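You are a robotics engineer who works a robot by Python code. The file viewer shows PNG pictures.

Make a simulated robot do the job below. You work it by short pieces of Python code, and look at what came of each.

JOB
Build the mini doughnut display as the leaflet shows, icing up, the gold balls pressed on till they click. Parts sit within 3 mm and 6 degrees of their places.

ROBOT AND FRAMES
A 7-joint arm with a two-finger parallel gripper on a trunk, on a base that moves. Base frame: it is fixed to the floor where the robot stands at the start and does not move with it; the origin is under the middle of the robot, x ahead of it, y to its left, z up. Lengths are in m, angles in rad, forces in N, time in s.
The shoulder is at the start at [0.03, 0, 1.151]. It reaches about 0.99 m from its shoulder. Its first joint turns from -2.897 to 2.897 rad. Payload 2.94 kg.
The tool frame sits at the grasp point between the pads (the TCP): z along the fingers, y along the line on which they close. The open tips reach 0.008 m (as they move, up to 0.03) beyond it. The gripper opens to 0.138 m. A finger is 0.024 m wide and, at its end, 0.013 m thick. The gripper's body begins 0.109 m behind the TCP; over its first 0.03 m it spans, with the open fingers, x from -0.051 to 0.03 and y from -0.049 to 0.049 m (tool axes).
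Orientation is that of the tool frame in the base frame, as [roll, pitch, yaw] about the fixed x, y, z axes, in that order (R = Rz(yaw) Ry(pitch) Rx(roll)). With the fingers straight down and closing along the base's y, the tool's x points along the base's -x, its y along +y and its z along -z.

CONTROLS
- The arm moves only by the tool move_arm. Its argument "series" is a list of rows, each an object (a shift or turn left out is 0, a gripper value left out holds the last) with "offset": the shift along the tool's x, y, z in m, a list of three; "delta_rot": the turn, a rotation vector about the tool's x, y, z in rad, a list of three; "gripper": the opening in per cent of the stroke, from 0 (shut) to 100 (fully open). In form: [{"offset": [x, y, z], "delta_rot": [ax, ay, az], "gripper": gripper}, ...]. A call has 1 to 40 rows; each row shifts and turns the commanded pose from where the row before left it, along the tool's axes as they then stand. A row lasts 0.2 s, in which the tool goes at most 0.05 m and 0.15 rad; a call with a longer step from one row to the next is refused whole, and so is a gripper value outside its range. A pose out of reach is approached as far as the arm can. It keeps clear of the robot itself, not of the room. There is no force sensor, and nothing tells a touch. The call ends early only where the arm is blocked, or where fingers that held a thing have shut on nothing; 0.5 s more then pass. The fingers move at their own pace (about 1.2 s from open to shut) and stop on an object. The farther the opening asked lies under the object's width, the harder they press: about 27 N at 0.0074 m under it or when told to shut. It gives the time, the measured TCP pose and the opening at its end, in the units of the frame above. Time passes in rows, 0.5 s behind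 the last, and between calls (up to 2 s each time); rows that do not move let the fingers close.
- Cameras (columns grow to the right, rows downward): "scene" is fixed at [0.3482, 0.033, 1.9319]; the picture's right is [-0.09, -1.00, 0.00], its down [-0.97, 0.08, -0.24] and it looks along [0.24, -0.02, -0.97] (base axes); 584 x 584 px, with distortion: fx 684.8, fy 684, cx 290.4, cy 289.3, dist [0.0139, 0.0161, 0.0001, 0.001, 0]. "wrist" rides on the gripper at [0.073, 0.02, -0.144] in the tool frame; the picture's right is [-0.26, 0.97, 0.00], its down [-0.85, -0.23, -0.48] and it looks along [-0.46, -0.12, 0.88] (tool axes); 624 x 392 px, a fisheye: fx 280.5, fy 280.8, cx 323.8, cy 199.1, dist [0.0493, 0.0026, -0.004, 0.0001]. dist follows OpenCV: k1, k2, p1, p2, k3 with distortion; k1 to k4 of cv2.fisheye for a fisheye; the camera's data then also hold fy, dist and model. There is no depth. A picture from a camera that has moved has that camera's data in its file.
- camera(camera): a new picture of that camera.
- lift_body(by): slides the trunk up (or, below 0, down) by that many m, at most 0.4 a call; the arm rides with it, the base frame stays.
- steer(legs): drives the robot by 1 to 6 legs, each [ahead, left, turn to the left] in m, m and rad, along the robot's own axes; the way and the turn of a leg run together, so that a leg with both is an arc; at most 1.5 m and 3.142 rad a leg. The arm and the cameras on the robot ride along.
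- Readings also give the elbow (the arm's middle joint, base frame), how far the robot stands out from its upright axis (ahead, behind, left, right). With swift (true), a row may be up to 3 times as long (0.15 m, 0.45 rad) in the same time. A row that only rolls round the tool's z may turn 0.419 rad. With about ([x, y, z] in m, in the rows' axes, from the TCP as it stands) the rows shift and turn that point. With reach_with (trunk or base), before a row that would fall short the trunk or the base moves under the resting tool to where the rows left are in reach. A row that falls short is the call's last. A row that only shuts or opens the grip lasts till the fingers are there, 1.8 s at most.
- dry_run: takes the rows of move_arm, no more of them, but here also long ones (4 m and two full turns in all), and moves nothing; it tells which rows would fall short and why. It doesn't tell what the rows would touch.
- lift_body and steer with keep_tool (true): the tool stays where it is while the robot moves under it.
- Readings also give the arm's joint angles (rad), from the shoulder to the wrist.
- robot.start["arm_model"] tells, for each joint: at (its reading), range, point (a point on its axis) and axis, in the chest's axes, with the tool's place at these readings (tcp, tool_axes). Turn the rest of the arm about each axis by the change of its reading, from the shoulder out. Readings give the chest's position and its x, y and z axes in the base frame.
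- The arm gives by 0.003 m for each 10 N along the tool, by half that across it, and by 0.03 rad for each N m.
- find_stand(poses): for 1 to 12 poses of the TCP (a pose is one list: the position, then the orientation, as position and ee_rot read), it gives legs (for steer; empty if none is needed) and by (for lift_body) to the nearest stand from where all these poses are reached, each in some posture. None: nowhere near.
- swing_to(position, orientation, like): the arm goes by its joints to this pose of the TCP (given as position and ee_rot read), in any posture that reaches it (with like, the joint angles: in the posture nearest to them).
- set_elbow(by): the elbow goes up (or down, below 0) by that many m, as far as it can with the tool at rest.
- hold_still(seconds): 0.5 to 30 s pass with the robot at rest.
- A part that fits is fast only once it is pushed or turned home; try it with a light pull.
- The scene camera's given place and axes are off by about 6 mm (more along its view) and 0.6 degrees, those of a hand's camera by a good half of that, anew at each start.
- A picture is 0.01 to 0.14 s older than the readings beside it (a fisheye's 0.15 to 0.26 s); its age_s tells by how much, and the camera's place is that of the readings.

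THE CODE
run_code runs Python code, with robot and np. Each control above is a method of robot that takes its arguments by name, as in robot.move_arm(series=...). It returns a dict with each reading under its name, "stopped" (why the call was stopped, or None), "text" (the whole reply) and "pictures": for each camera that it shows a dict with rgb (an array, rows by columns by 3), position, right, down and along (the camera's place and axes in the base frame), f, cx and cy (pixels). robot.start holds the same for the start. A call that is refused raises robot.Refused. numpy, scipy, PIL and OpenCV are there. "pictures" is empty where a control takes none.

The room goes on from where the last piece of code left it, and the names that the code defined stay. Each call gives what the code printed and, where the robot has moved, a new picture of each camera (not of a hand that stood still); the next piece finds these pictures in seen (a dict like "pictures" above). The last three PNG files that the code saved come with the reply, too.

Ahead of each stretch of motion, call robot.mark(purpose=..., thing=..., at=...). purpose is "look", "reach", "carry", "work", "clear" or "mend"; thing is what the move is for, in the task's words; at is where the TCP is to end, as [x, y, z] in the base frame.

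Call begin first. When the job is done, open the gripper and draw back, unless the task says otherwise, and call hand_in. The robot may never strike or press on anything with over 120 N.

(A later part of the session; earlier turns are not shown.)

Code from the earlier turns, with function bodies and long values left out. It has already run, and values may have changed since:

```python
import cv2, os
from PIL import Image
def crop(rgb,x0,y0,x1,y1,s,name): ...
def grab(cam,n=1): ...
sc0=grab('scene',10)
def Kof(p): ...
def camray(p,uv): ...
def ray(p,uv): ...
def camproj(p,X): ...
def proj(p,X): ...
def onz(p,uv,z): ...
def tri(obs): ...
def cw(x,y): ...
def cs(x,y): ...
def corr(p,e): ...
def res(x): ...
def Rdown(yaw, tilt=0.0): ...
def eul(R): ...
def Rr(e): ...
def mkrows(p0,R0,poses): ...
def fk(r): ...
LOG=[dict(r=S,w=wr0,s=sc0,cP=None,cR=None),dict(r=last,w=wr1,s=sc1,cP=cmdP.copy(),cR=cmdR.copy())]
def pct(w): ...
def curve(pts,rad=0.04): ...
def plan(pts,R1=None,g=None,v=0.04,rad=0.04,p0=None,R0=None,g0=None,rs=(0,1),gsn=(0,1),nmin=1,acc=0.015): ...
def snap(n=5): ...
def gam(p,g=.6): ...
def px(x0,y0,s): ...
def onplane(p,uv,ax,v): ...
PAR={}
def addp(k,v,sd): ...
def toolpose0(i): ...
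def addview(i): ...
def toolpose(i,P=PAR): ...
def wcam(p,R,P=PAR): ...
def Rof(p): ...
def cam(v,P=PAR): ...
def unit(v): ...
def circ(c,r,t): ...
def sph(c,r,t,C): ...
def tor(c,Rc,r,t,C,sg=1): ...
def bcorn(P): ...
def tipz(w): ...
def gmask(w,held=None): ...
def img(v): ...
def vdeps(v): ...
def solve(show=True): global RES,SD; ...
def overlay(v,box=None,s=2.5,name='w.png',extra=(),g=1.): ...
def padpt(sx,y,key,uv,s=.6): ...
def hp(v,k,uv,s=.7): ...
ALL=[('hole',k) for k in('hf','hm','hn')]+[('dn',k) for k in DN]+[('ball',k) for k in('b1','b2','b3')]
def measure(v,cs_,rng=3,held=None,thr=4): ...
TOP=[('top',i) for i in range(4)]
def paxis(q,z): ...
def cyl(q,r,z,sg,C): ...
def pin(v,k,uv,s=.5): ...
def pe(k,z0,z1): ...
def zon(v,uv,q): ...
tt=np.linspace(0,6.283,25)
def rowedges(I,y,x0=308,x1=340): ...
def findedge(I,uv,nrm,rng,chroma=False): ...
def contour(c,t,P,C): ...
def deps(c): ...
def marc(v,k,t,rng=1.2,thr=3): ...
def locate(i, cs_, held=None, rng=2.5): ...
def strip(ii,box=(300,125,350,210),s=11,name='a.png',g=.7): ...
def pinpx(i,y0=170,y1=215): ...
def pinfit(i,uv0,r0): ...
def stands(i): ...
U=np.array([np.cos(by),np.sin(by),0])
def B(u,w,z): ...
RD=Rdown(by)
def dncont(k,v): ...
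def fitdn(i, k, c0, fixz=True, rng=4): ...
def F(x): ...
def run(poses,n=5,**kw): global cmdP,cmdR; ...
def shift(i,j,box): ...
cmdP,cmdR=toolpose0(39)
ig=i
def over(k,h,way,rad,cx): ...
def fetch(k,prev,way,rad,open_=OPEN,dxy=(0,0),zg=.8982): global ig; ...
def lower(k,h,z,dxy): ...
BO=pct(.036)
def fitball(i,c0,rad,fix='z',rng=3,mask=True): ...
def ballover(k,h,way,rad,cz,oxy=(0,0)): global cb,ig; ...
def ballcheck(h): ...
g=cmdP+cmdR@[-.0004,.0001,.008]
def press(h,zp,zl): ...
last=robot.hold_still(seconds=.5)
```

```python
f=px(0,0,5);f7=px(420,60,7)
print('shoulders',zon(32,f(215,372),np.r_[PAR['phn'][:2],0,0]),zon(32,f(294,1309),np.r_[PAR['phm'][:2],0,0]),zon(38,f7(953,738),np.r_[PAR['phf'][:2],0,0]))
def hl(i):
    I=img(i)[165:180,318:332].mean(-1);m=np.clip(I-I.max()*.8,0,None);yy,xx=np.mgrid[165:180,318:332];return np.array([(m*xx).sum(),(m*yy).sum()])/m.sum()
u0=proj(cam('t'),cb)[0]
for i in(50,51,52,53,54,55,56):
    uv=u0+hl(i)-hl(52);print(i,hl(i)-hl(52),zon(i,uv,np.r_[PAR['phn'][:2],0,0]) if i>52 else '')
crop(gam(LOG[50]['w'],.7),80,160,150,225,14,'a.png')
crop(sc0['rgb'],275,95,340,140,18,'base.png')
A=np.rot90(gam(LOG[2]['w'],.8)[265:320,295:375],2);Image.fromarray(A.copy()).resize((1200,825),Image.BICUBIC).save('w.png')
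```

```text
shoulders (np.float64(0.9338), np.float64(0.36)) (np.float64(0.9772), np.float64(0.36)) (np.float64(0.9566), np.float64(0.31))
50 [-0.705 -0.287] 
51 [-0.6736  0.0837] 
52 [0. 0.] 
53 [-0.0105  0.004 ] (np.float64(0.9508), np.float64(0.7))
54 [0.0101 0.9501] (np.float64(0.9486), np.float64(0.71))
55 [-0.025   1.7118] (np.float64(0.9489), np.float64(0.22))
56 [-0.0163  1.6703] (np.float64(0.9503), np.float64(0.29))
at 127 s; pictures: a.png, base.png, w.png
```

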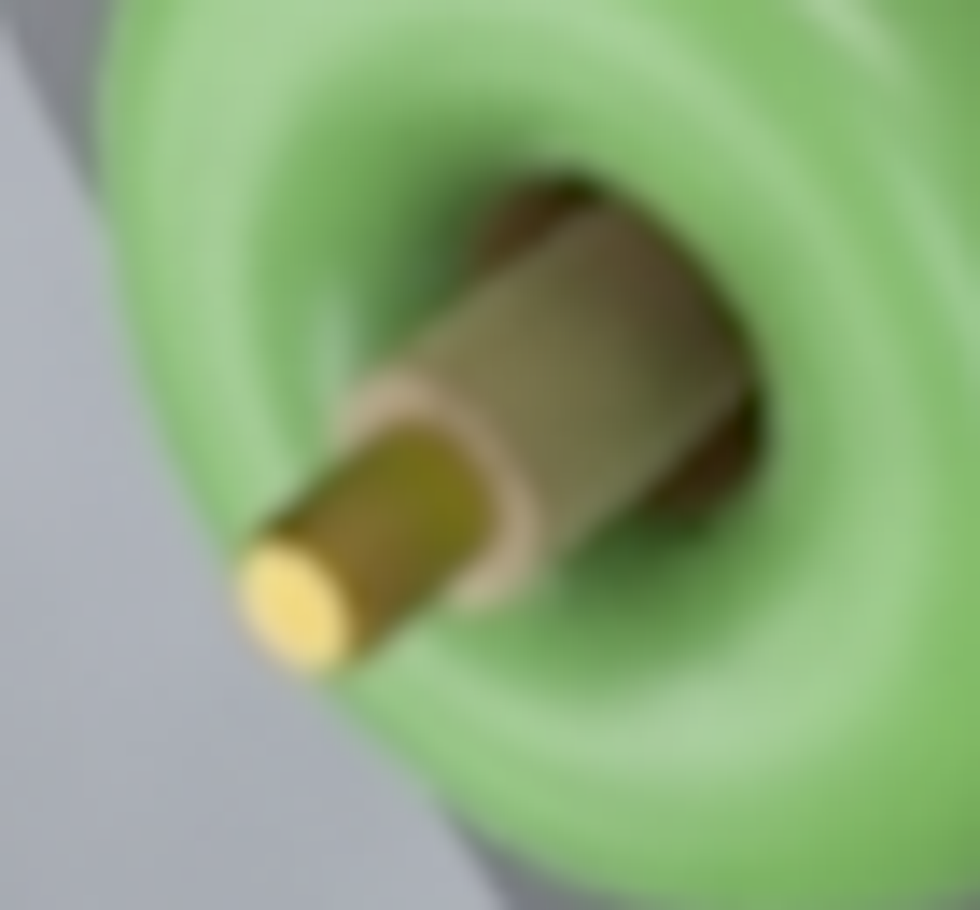

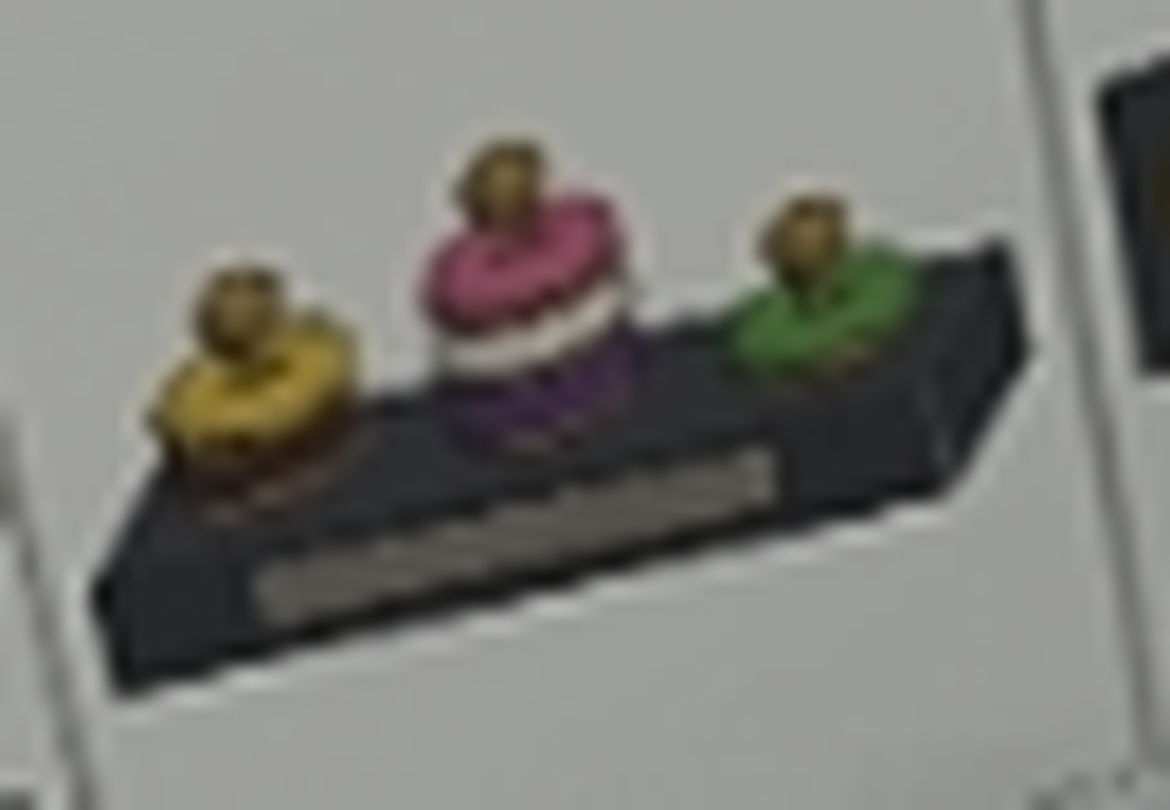

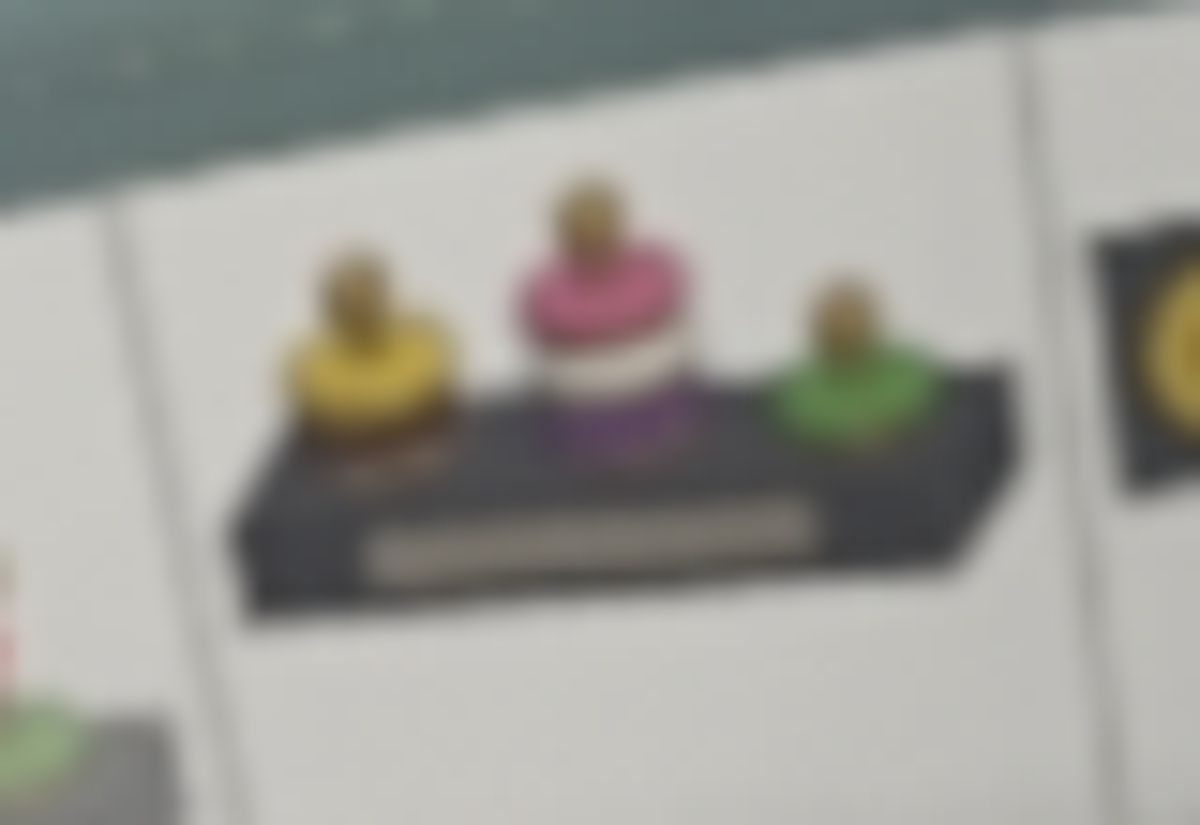

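```python
cb=np.array([0,-.0002,.0201])
g=cmdP+cmdR@[.0003,0.0001,0];g[2]=0.983
robot.mark(purpose='mend',thing='gold ball',at=list(g))
r=run(plan([g],v=.005,acc=.004)+[(g,RD,None)]);ballcheck('hn');print(hl(len(LOG)-1)-hl(52))
strip([52,len(LOG)-1],(275,115,375,215),7)
```

```text
# 57 t 127.9 cmd [ 0.4842 -0.0069  0.983 ] w 0.0234 q [-0.147, 0.251, -0.168, 2.161, 0.063, 0.73, 0.009] chest [0.0891, -0.1269, 1.1508]
  mm: read [ 0.4432  1.0514 -0.6   ] cam [-0.3056 -1.1738 -0.3769] fk [-0.9103  0.5774 -0.7921]
  mrad: read [ 2.2289 -2.5629  1.6992] cam [ 4.0496 -5.71    0.7658]
view 57 n 7 rms 0.67 pose-cmd mm [-0.4565 -0.4308 -3.3378] mrad [ 1.8172 -4.4415  0.8782]
pin in tool [-0.1386  0.0915 35.519 ] ball (array([-0.0128, -0.3784, 20.1   , 11.4161]), 30, 0.58) z 0.9797 0.0001
[-0.0126  1.64  ]
at 128 s; pictures: scene, wrist, a.png
```

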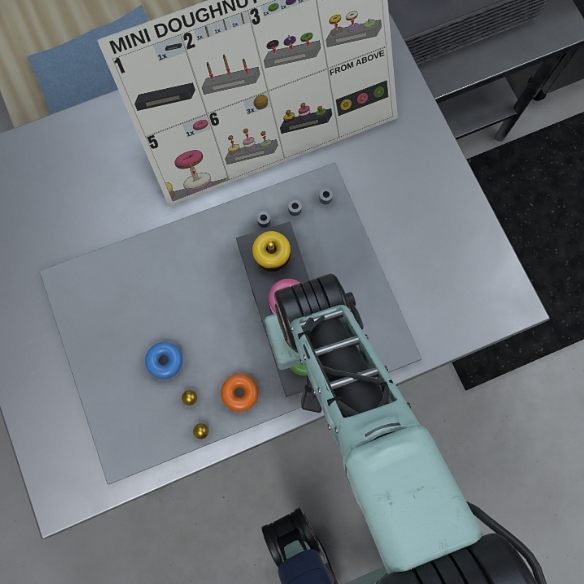

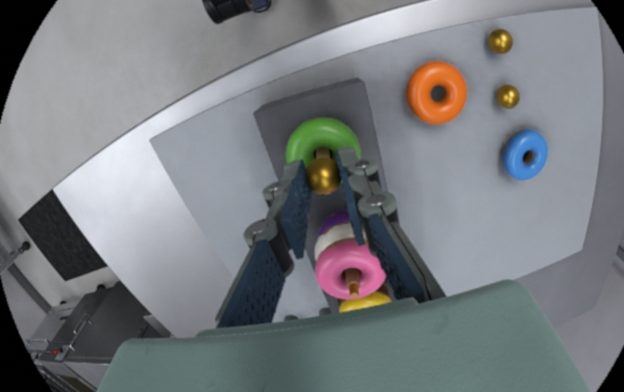

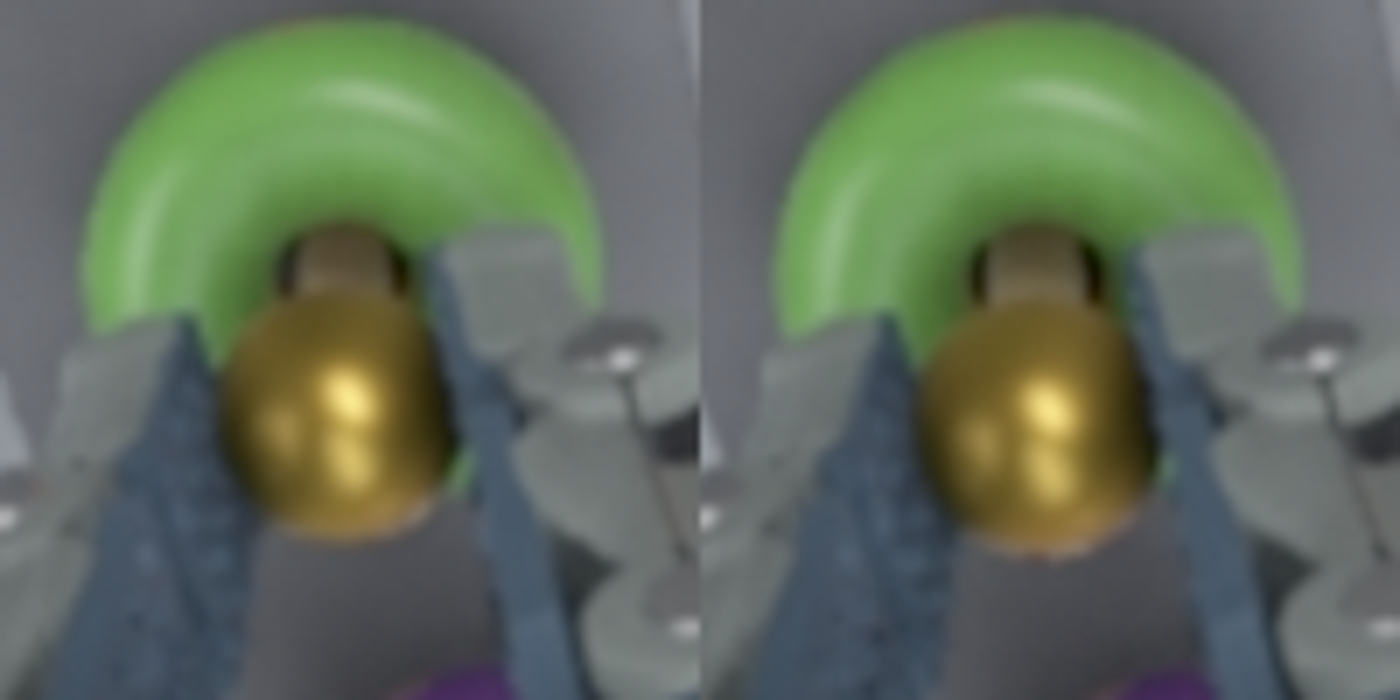

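```python
g=cmdP+cmdR@[.0002,0,0];g[2]=0.970
robot.mark(purpose='mend',thing='gold ball',at=list(g))
r=run(plan([g],v=.004,acc=.004)+[(g,RD,None)]);ballcheck('hn');print(hl(len(LOG)-1)-hl(52))
def press(h,zs,over_,pull,ref):
    # zs: commanded z at which the ball meets its seat
    s=cmdP.copy();s[2]=zs;g=s+cmdR@(np.array([.17,-.06,1])*over_)
    robot.mark(purpose='work',thing='gold ball',at=list(g))
    r=run([(s,RD,None),((s+g)/2,RD,None),(g,RD,None)]);ballcheck(h);print(hl(len(LOG)-1)-hl(ref))
    g=s+[0,0,pull]
    robot.mark(purpose='work',thing='gold ball',at=list(g))
    r=run([(s-[0,0,.002],RD,None),(g,RD,None),(g,RD,None),(g,RD,None)]);ballcheck(h);print(hl(len(LOG)-1)-hl(ref))
if r['chest axes'][0][2]<.0003: press('hn',0.966,.010,.002,52)
```

```text
# 58 t 129.0 cmd [ 0.484  -0.0069  0.97  ] w 0.0234 q [-0.141, 0.279, -0.164, 2.169, 0.072, 0.695, 0.002] chest [0.0891, -0.1268, 1.1508]
  mm: read [ 0.0381 -0.7036 -0.3   ] cam [-0.5159 -0.1264 -1.3959] fk [-0.0231  0.519  -0.5366]
  mrad: read [ 1.7773 -0.6146  1.6977] cam [ 2.7865 -1.4778  1.8722]
view 58 n 7 rms 0.3 pose-cmd mm [ 0.0832  0.0462 -0.4177] mrad [ 2.6596 -1.228   0.9493]
pin in tool [ 0.1723 -0.283  25.4372] ball (array([-0.1881, -0.5872, 20.1   , 11.4693]), 29, 0.55) z 0.9696 -0.0001
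[-0.0163  1.645 ]
# 59 t 130.0 cmd [ 0.4824 -0.0079  0.956 ] w 0.0233 q [-0.138, 0.293, -0.161, 2.18, 0.077, 0.665, -0.005] chest [0.0895, -0.1267, 1.1521]
  mm: read [0.8595 0.5635 6.6   ] cam [-0.0684  0.3884  4.7976] fk [1.997  1.5727 7.1778]
  mrad: read [ 4.3427 -7.2016  4.7072] cam [ 4.4584 -9.296   3.2797]
view 59 n 7 rms 0.41 pose-cmd mm [1.6188 0.677  5.9343] mrad [ 4.6047 -8.4648  2.8689]
pin in tool [ 0.2294  0.0611 17.7888] ball (array([-1.0781, -0.7573, 20.1   , 12.0462]), 25, 0.69) z 0.9619 0.001
[-0.0196  3.8398]
# 60 t 130.9 cmd [ 0.484  -0.0069  0.968 ] w 0.0233 q [-0.141, 0.283, -0.162, 2.173, 0.072, 0.688, 0.003] chest [0.0891, -0.1272, 1.151]
  mm: read [-1.5619 -0.3036 -1.5   ] cam [ 0.0566 -0.4103 -1.6141] fk [-1.0487  0.4073 -0.8356]
  mrad: read [ 1.2547 -2.7887  1.6977] cam [2.4684 0.0933 1.3694]
view 60 n 7 rms 0.39 pose-cmd mm [-0.4814 -0.0205 -2.5141] mrad [ 1.7783 -1.6513  0.9723]
pin in tool [-0.3956 -0.3157 21.342 ] ball (array([-1.9484, -1.2054, 20.1   , 12.1013]), 28, 0.78) z 0.9655 0.0
[-0.0102  4.9429]
at 131 s; pictures: scene, wrist, a.png
```

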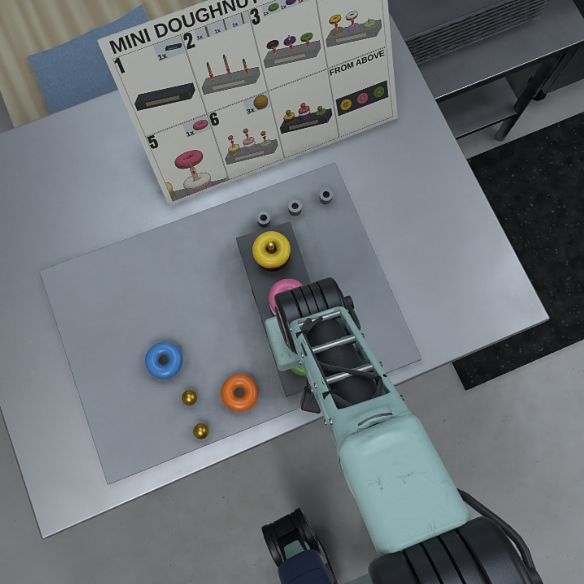

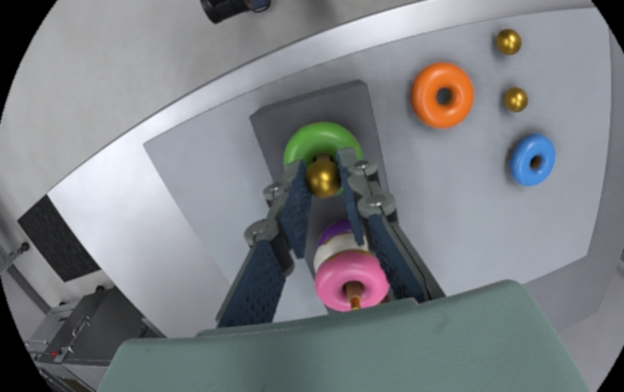

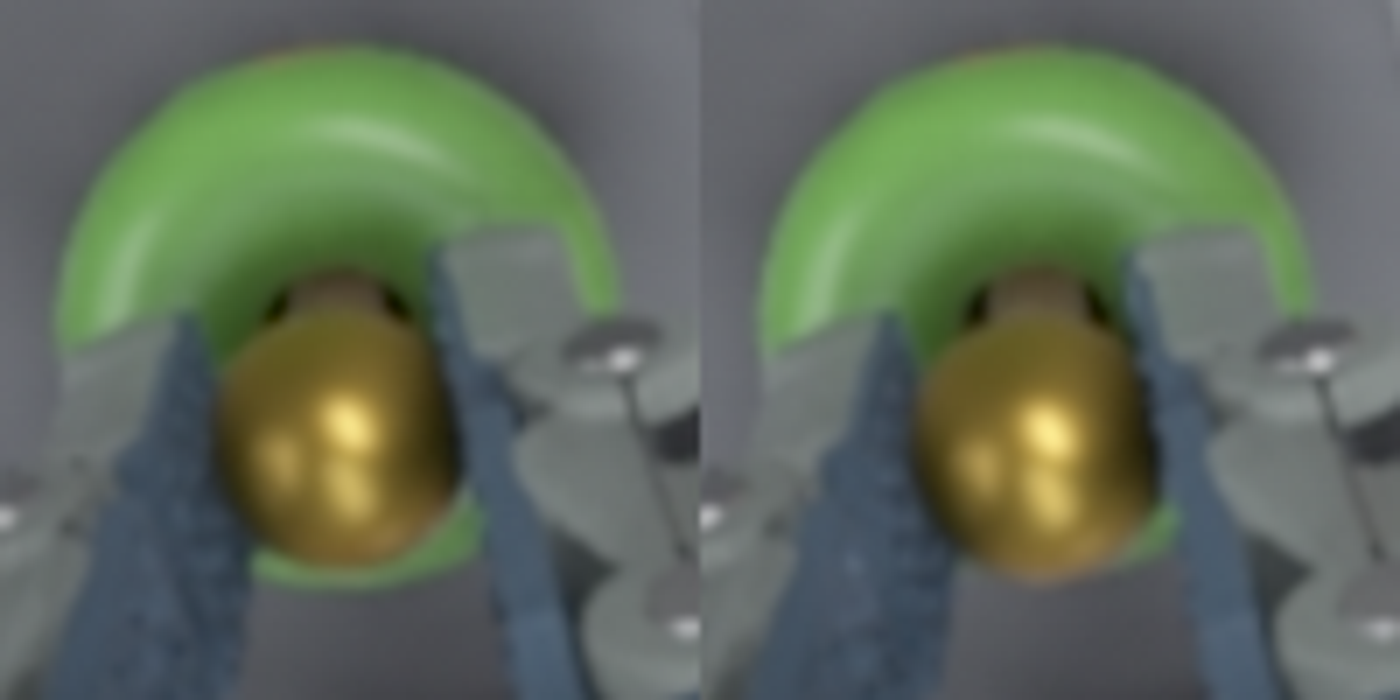

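```python
tiles=[]
for v in(52,53,57,60):
    I=img(v)[142:168,310:338];T=np.array(Image.fromarray(np.clip((I-15)*2.4,0,255).astype(np.uint8)).resize((28*13,26*13),Image.BICUBIC));T2=T.copy()
    for r_,z,col in((.005,.934,(0,255,255)),(.003,.934,(255,0,0))):
        for q in proj(cam(v),circ(np.r_[PAR['phn'][:2],z],r_,tt)): cv2.circle(T2,(int((q[0]-310+.5)*13),int((q[1]-142+.5)*13)),2,col,-1)
    tiles.append(np.vstack([T,T2]));print(v,np.round(img(v)[146:162,321:326].mean(1)).astype(int).T)
Image.fromarray(np.hstack(tiles)).save('a.png')
```

```text
52 [[47 42 44 48 51 52 55 60 66 68 67 65 64 65 66 68]
 [59 44 39 41 42 43 46 50 55 57 56 54 53 53 53 54]
 [26 20 20 24 25 26 28 31 36 35 30 23 19 17 16 16]]
53 [[50 48 44 38 38 43 48 52 56 61 62 61 61 61 63 65]
 [81 72 57 42 34 36 40 43 46 50 52 51 51 51 52 53]
 [30 28 23 17 16 20 24 27 29 29 26 21 17 15 15 15]]
57 [[44 39 40 44 46 49 53 60 67 74 78 76 73 72 73 74]
 [56 42 38 39 41 43 47 52 58 65 68 65 60 58 58 59]
 [24 18 18 21 22 24 27 31 36 41 41 36 27 21 19 18]]
60 [[55 52 48 44 42 42 43 41 44 48 52 56 61 66 69 69]
 [94 88 81 74 66 59 52 42 38 40 43 47 52 57 60 61]
 [36 33 29 26 23 23 22 19 20 23 26 29 32 33 29 23]]
at 131 s; pictures: a.png
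```

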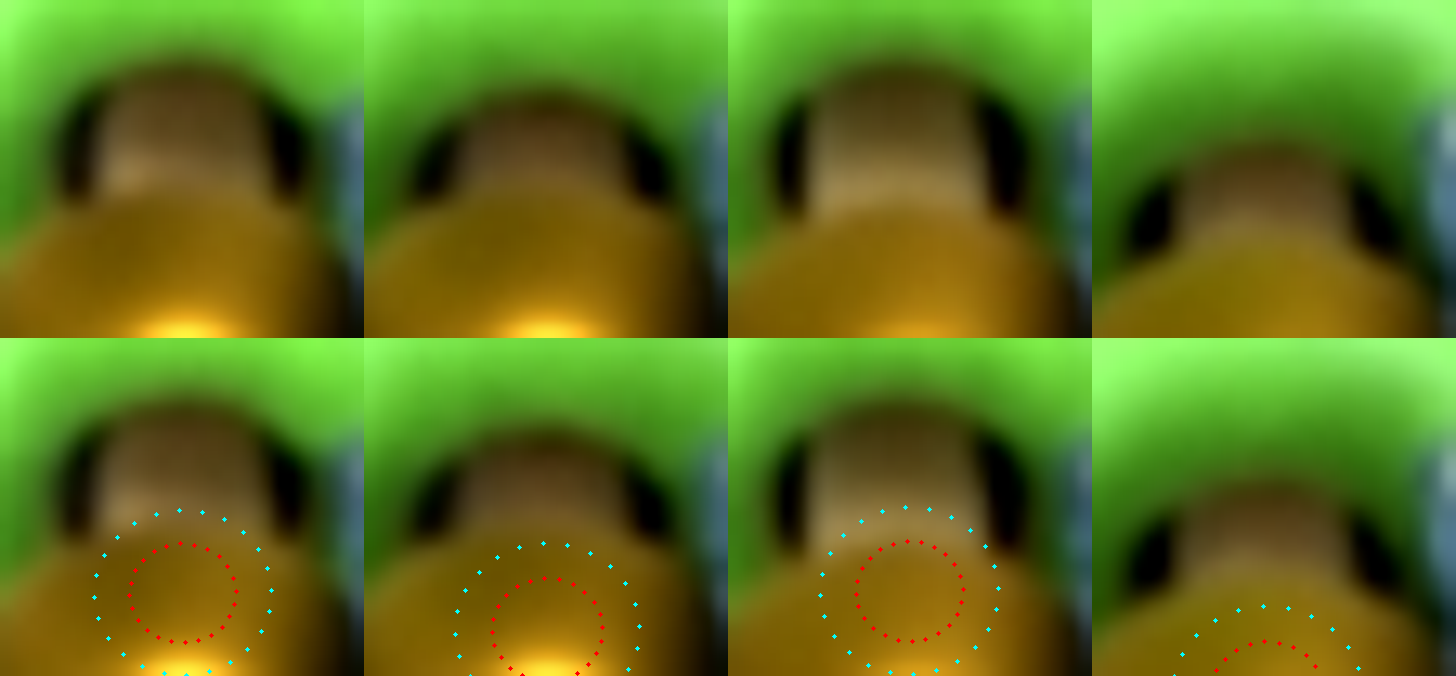

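```python
tiles=[]
for v,h,z in((31,'hn',.934),(49,'hm',.9765),(43,'hf',.956),(52,'hn',.934),(57,'hn',.934)):
    uv=proj(cam(v),np.r_[PAR['p'+h][:2]-.005*U[:2],z])[0];y0=int(round(uv[1]))-10
    I=img(v)[y0:y0+26,312:335];m=I[4:9,8:14].mean()
    T=np.array(Image.fromarray(np.clip(I/m*70,0,255).astype(np.uint8)).resize((23*12,26*12),Image.BICUBIC))
    Bc=np.array(Image.fromarray(np.clip(I[...,2]/m*170,0,255).astype(np.uint8)).resize((23*12,26*12),Image.BICUBIC))
    tiles.append(np.vstack([T,np.dstack([Bc]*3)]));print(v,uv[1]-y0-3,np.round(I[3:17,9:14].mean(1)).astype(int).T)
Image.fromarray(np.hstack(tiles)).save('a.png')
```

```text
31 6.553195321249376 [[50 53 55 57 59 63 68 75 79 78 74 71 71 71]
 [42 44 47 49 51 54 58 63 65 64 62 61 62 62]
 [24 25 27 28 30 31 35 40 40 35 26 17 13 11]]
49 7.482715157565849 [[ 61  64  66  70  74  79  84  87  91  95  97  97  97 100]
 [ 42  45  46  48  51  54  58  62  68  71  69  61  55  53]
 [ 30  32  33  35  37  39  42  45  49  51  46  35  25  20]]
43 6.560828975034639 [[ 55  57  60  63  66  70  72  75  80  87  95  99 101 101]
 [ 40  42  44  46  48  51  53  56  59  64  67  67  67  66]
 [ 19  20  21  22  23  25  28  31  33  32  28  20  14  11]]
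52 6.995346204330247 [[44 48 51 52 55 60 66 68 67 65 64 65 66 68]
 [39 41 42 43 46 50 55 57 56 54 53 53 53 54]
 [20 24 25 26 28 31 36 35 30 23 19 17 16 16]]
57 6.808943244067791 [[40 44 46 49 53 60 67 74 78 76 73 72 73 74]
 [38 39 41 43 47 52 58 65 68 65 60 58 58 59]
 [18 21 22 24 27 31 36 41 41 36 27 21 19 18]]
at 131 s; pictures: a.png
```

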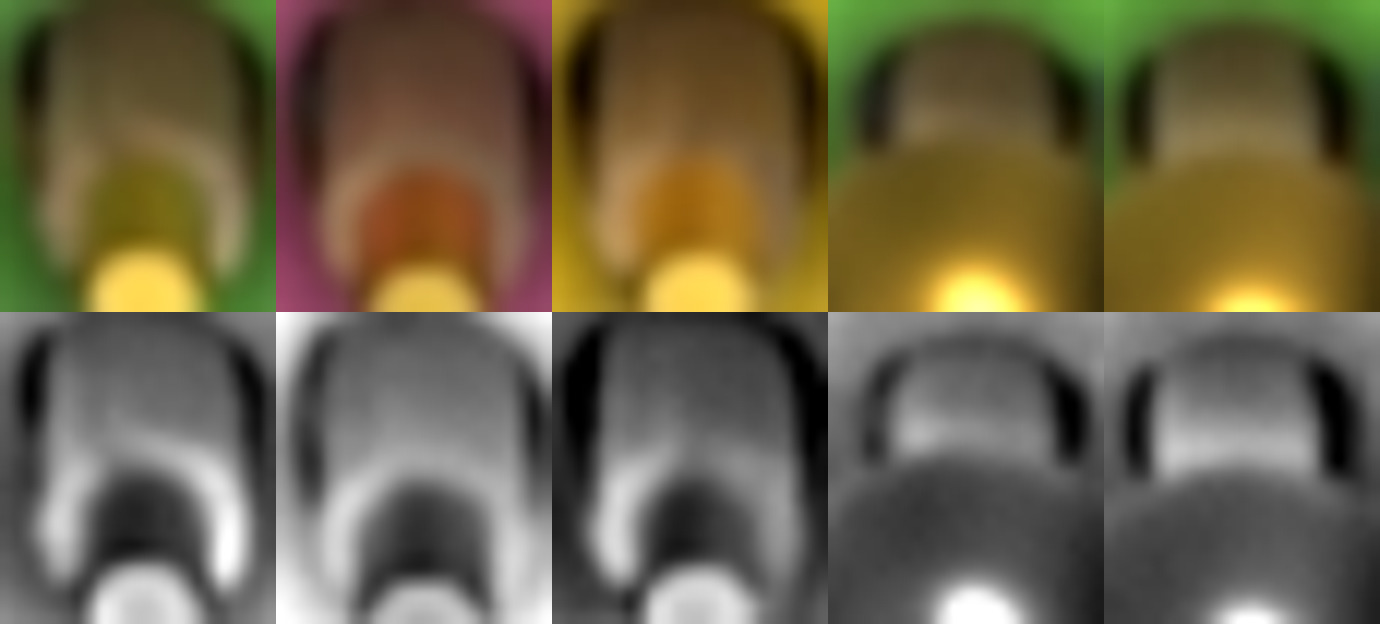

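```python
cb=np.array([0,-.0002,.0152])
g=cmdP+cmdR@[-.0003,0,0];g[2]=0.9797
robot.mark(purpose='work',thing='gold ball',at=list(g))
r=run(plan([g],v=.005,acc=.005)+[(g,RD,None)]*3,n=10);ballcheck('hn');print(hl(len(LOG)-1)-hl(52))
def pinview(vs,h):
    tiles=[];zs=PAR['p'+h][2]-.0098
    for v in vs:
        I=img(v)[142:170,310:338];m=I[8:13,10:17].mean()
        T=np.array(Image.fromarray(np.clip(I/m*70,0,255).astype(np.uint8)).resize((28*13,28*13),Image.BICUBIC))
        Bc=np.dstack([np.array(Image.fromarray(np.clip((I[...,2]/I[...,0]-.1)*400,0,255).astype(np.uint8)).resize((28*13,28*13),Image.BICUBIC))]*3).copy()
        for r_,col in((.005,(0,255,255)),(.003,(255,0,0))):
            for q in proj(cam(v),circ(np.r_[PAR['p'+h][:2],zs],r_,tt)): cv2.circle(Bc,(int((q[0]-310+.5)*13),int((q[1]-142+.5)*13)),2,col,-1)
        tiles.append(np.vstack([T,Bc]))
    Image.fromarray(np.hstack(tiles)).save('w.png')
pinview([52,57,len(LOG)-1],'hn')
```

```text
# 61 t 132.2 cmd [ 0.4843 -0.0068  0.9797] w 0.0233 q [-0.143, 0.258, -0.164, 2.161, 0.065, 0.724, 0.009] chest [0.0891, -0.1272, 1.1511]
  mm: read [-0.3542  0.3289 -0.2   ] cam [-1.1046 -0.3048 -0.0915] fk [-0.6393  0.5844  0.0688]
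  mrad: read [ 1.2547 -2.7887  1.6977] cam [ 3.5927 -2.8769  2.8359]
view 61 n 7 rms 0.39 pose-cmd mm [-0.2548 -0.1276 -1.2312] mrad [ 2.222  -3.1572  1.0213]
pin in tool [ 0.1809 -0.1807 34.3239] ball (array([-0.0709, -0.5823, 15.2   , 11.5256]), 31, 0.68) z 0.9785 0.0
[0.0111 4.8805]
at 132 s; pictures: scene, wrist, a.png, w.png
```

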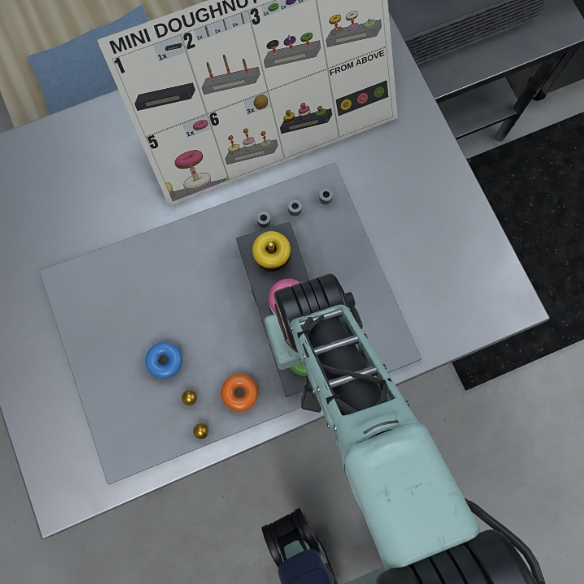

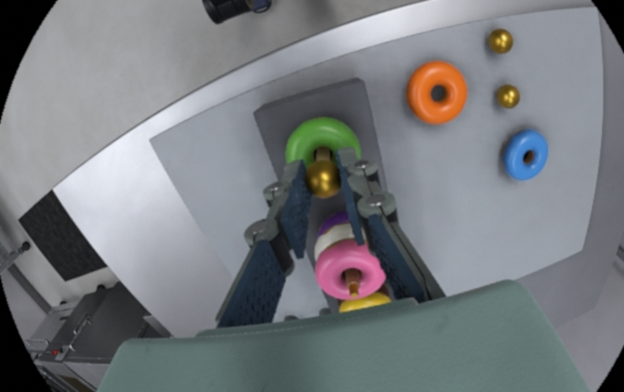

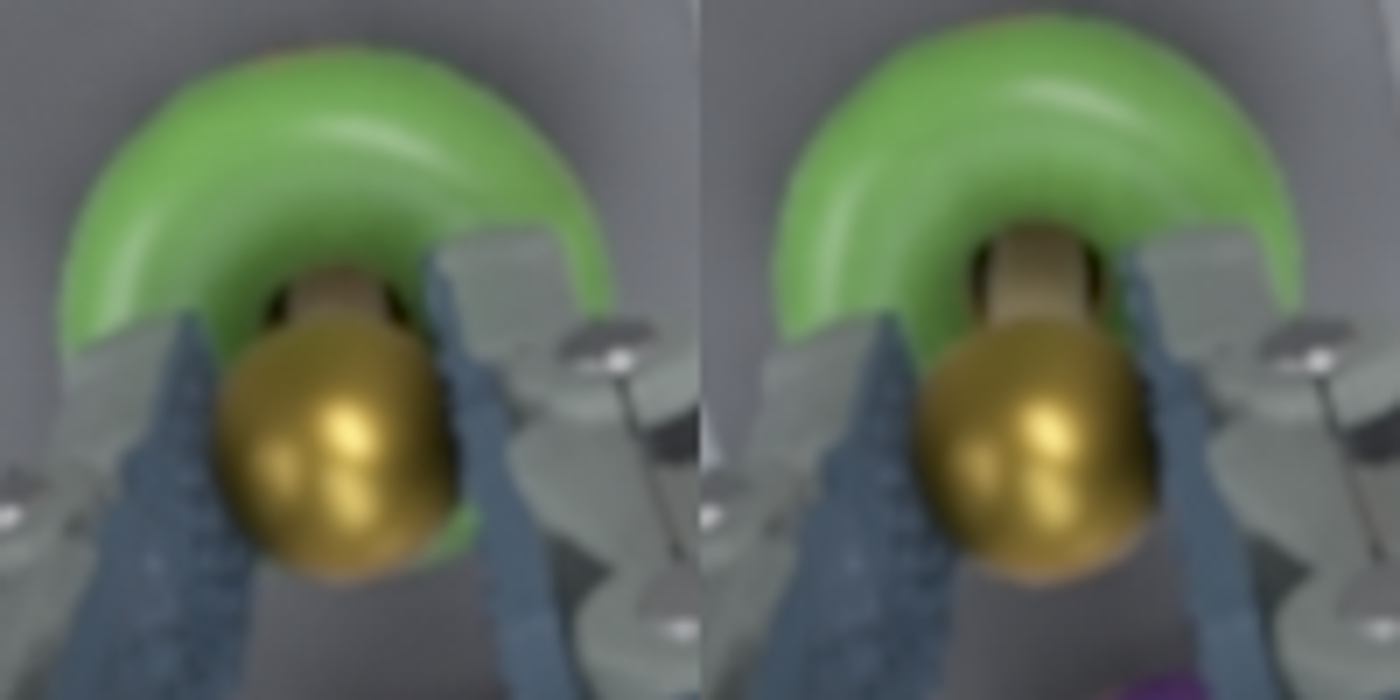

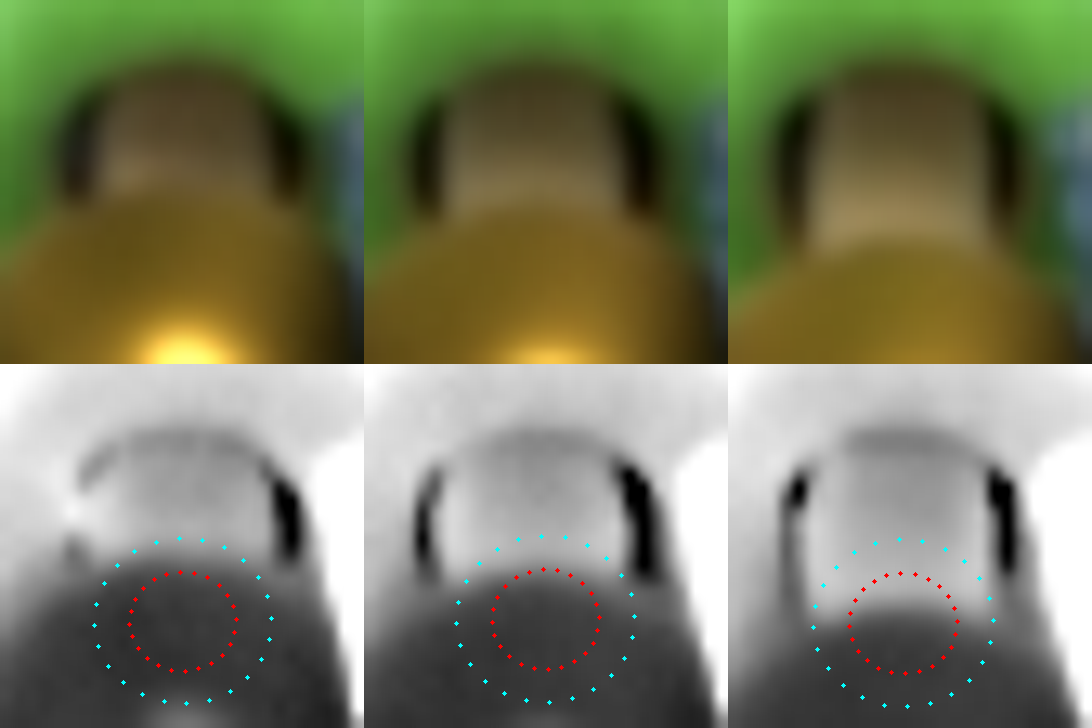

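```python
g=cmdP+cmdR@[.0003,0,0];g[2]=0.9600
robot.mark(purpose='work',thing='gold ball',at=list(g))
r=run(plan([g],v=.005,acc=.004));ballcheck('hn');print(hl(len(LOG)-1)-hl(52))
```

```text
# 62 t 133.5 cmd [ 0.484  -0.0069  0.96  ] w 0.0233 q [-0.138, 0.298, -0.159, 2.171, 0.075, 0.674, 0.0] chest [0.0879, -0.1266, 1.1515]
  mm: read [0.0381 0.2964 1.9   ] cam [ 0.5756 -0.1738  1.4647] fk [-0.1336  1.654   2.7301]
  mrad: read [ 1.2547 -2.7887  1.6977] cam [ 0.8257 -3.5202  1.0118]
view 62 n 7 rms 0.3 pose-cmd mm [0.3659 0.3777 1.0457] mrad [ 0.8682 -3.264   0.768 ]
pin in tool [ 0.5338 -0.4851 16.8997] ball (array([ 0.1034, -0.4746, 15.2   , 11.5729]), 28, 0.62) z 0.961 0.0007
[-0.0222  4.9483]
at 134 s; pictures: scene, wrist, a.png
```

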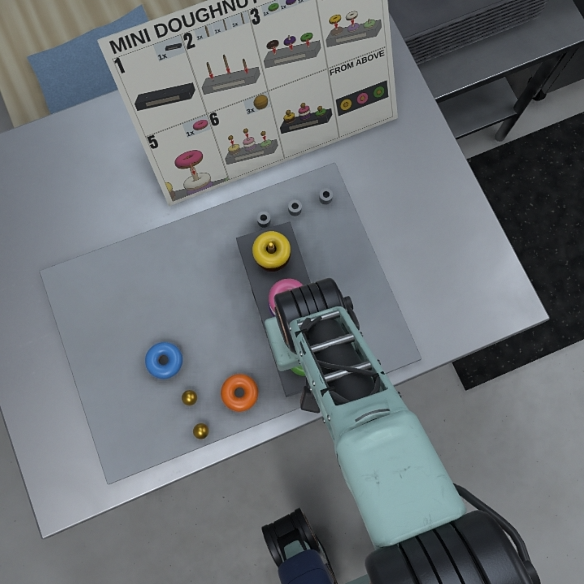

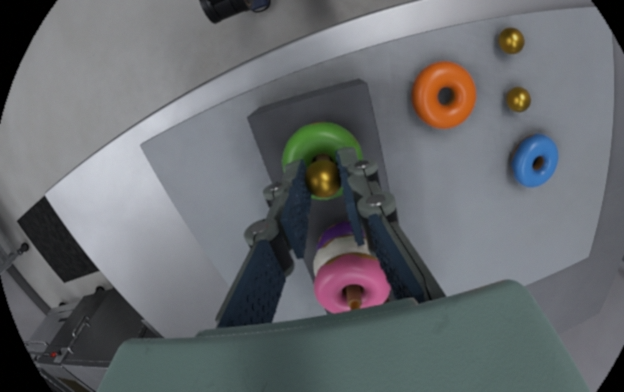

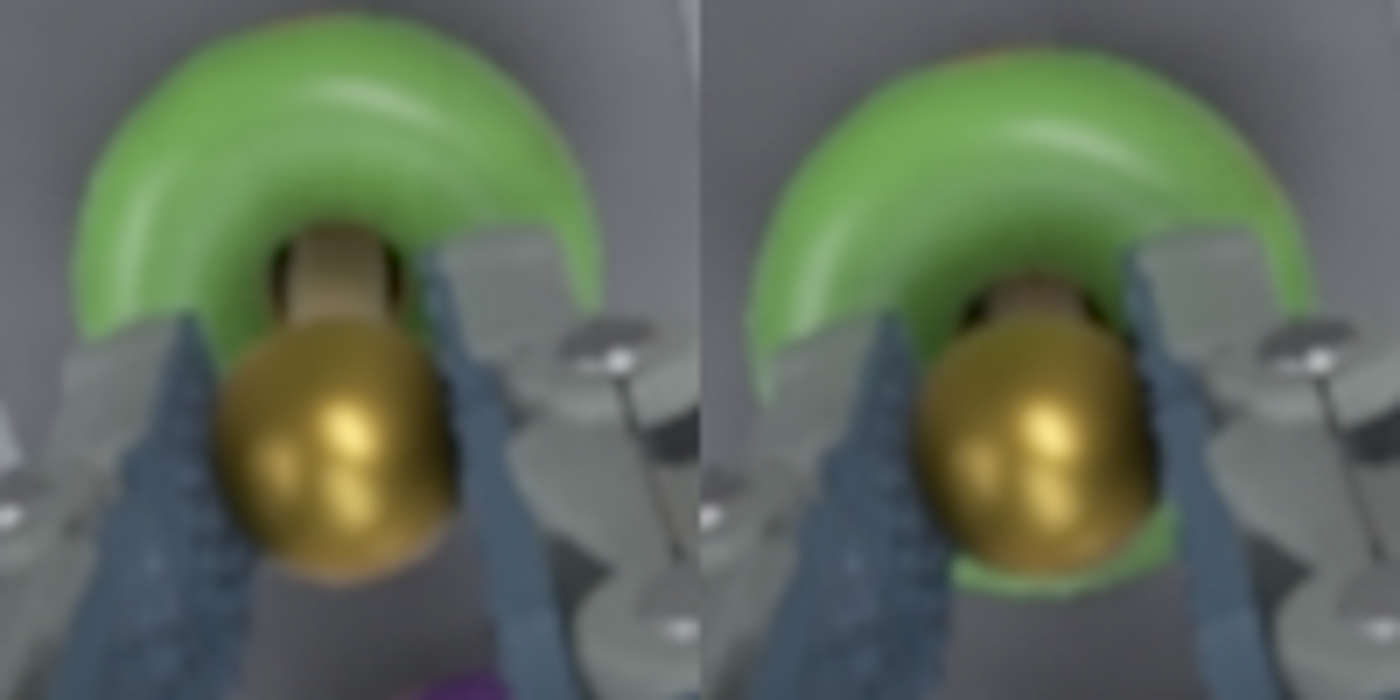

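```python
def toball(k,zup,dxy,zb=.9015):
    robot.mark(purpose='clear',thing='gold ball',at=list(cmdP))
    run([(cmdP+[0,0,.0012],cmdR,BO),(cmdP+[0,0,.0012],cmdR,BO)],n=0)
    assert last['gripper_width']>.032
    g=np.r_[PAR[k]+dxy,zb]
    robot.mark(purpose='reach',thing='gold ball',at=list(g))
    r=run(plan([[cmdP[0],cmdP[1],zup],[g[0],g[1],.985],g],RD,v=0.03,acc=0.007,rad=[.018,.035]));print(r['chest axes'])
    i=len(LOG)-1;p,R=locate(i,ALL+TOP[2:]+[('bot',3)]);c0=R.T@(np.r_[PAR[k],PAR['bl'][0]]-p);print(c0*1e3,fitball(i,c0,.011))
    overlay(i,g=.7,extra=[sph(np.r_[PAR['phn'][:2],.945],.0118,tt,cam(i)['position'])])
toball('b3',1.015,(-.0003,-.0005))
```

```text
t 134.0 cmd [ 0.484  -0.0069  0.9612] read-cmd [ 0.7381  1.0964 -1.3   ] w 0.036
# 63 t 137.4 cmd [0.3888 0.1586 0.9015] w 0.036 q [-0.497, 0.447, 0.0, 2.185, -0.003, 0.506, 0.571] chest [0.0903, -0.1273, 1.1519]
  mm: read [ 0.157  -0.1414 -2.9   ] cam [ 0.5491  0.4555 -2.3664] fk [ 1.4116  0.5597 -0.5587]
  mrad: read [ 1.2547 -2.7887  1.6977] cam [ 0.794  -1.7944  1.9582]
[[0.9551, 0.2964, 0.0], [-0.2964, 0.9551, 0.0], [0.0, 0.0, 1.0]]
view 63 n 5 rms 0.64 pose-cmd mm [ 0.5311 -0.215  -1.0582] mrad [ 0.0581 -2.5085  2.3149]
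[ 0.1199  0.7608 23.3322] (array([ 0.0946,  0.6964, 23.3322, 11.0193]), 48, 0.26)
at 137 s; pictures: scene, wrist, w.png
```

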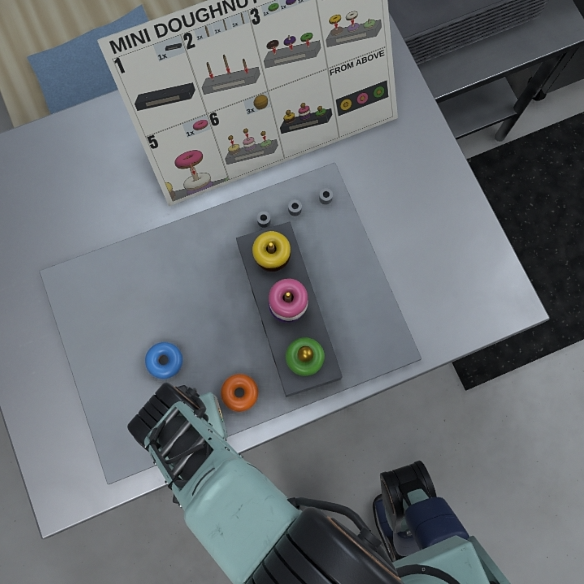

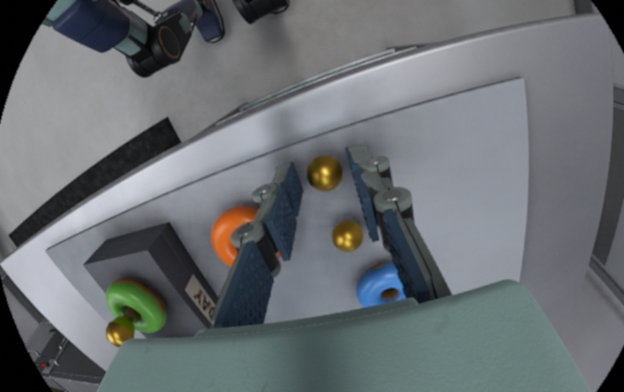

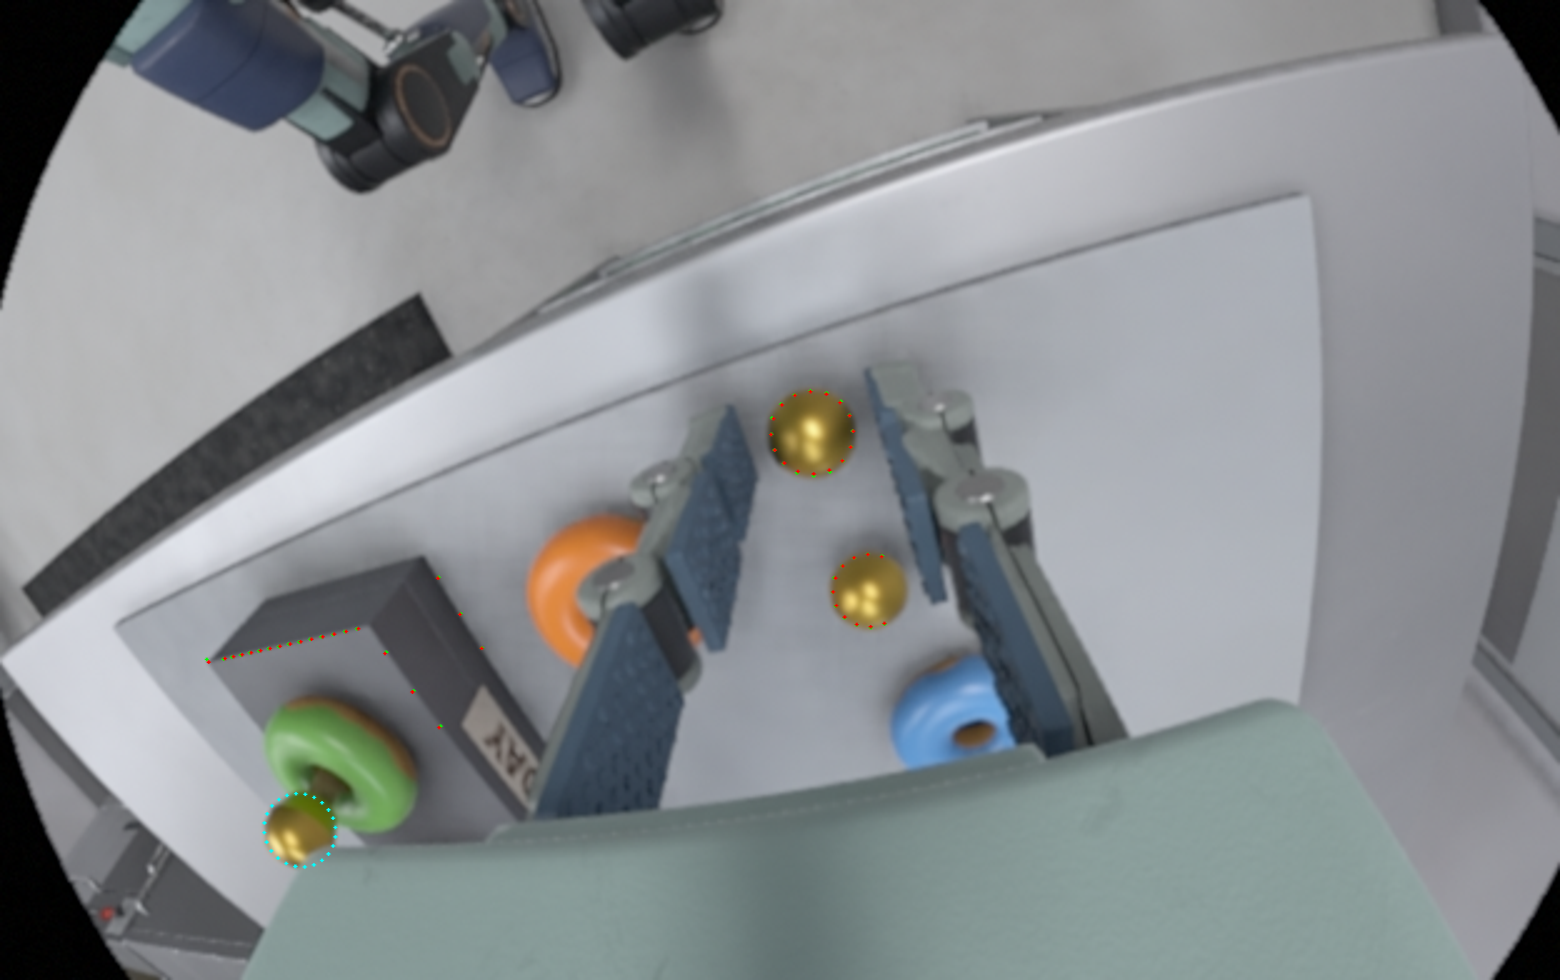

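```python
def ballover(k,h,way,rad,cz,dy,oxy=(0,0)):
    global ig,cb
    g=cmdP+cmdR@[0,dy,0]
    robot.mark(purpose='reach',thing='gold ball',at=list(g))
    r=run([(g,cmdR,pct(.031)),(g,cmdR,0),(g,cmdR,None)]);print(r['chest axes'])
    ALL.remove(('ball',k));ig=len(LOG)-1;fb=fitball(ig,[0,0,cz],.011);print('gripped',fb);cb=fb[0][:3]/1e3;cb[1]=-.0002
    assert .017<r['gripper_width']<.027
    hx,hy=PAR['p'+h][:2]-(RD@cb)[:2]+oxy;z=PAR['p'+h][2]+cz+.016
    robot.mark(purpose='carry',thing='gold ball',at=[hx,hy,z])
    r=run(plan(way+[[hx,hy,z+.018],[hx,hy,z]],RD,v=0.025,acc=0.005,rad=rad+[.012]))
    ballcheck(h)
ballover('b3','hm',[[cmdP[0],cmdP[1],.96],B(-.04,.06,1.042)],[.03,.04],.0233,.0007,oxy=(-.0001,-.0002))
```

```text
# 64 t 138.6 cmd [0.3887 0.1593 0.9015] w 0.0234 q [-0.497, 0.449, 0.0, 2.183, -0.003, 0.508, 0.572] chest [0.0903, -0.1273, 1.1519]
  mm: read [ 1.0145  0.3765 -1.7   ] cam [ 1.5488  0.5983 -2.6483] fk [ 1.6227 -0.0694 -0.9338]
  mrad: read [ 1.2547 -2.7887  1.6977] cam [ 2.7124 -2.1027  1.2822]
[[0.9551, 0.2964, 0.0], [-0.2964, 0.9551, 0.0], [0.0, 0.0, 1.0]]
gripped (array([-0.2609, -0.4285, 23.3   , 11.3804]), 32, 0.22)
# 65 t 142.6 cmd [0.566  0.0117 1.0257] w 0.0234 q [-0.084, 0.375, -0.124, 1.824, 0.056, 0.942, 0.007] chest [0.0904, -0.1273, 1.1519]
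  mm: read [ 1.2695  0.5716 -1.7867] cam [ 1.3797  0.6593 -1.4488] fk [ 2.1282  0.7451 -0.2801]
  mrad: read [ 1.2547 -2.7887  1.6977] cam [ 2.9194 -1.9267  1.7588]
view 65 n 6 rms 0.35 pose-cmd mm [ 0.9745  0.0847 -1.3083] mrad [ 2.1614 -2.1494  1.7876]
pin in tool [ 0.6632  0.0486 37.9903] ball (array([-0.3267, -0.5483, 23.3   , 11.3541]), 31, 0.46) z 1.0244 -0.0001
at 143 s; pictures: scene, wrist, a.png
```

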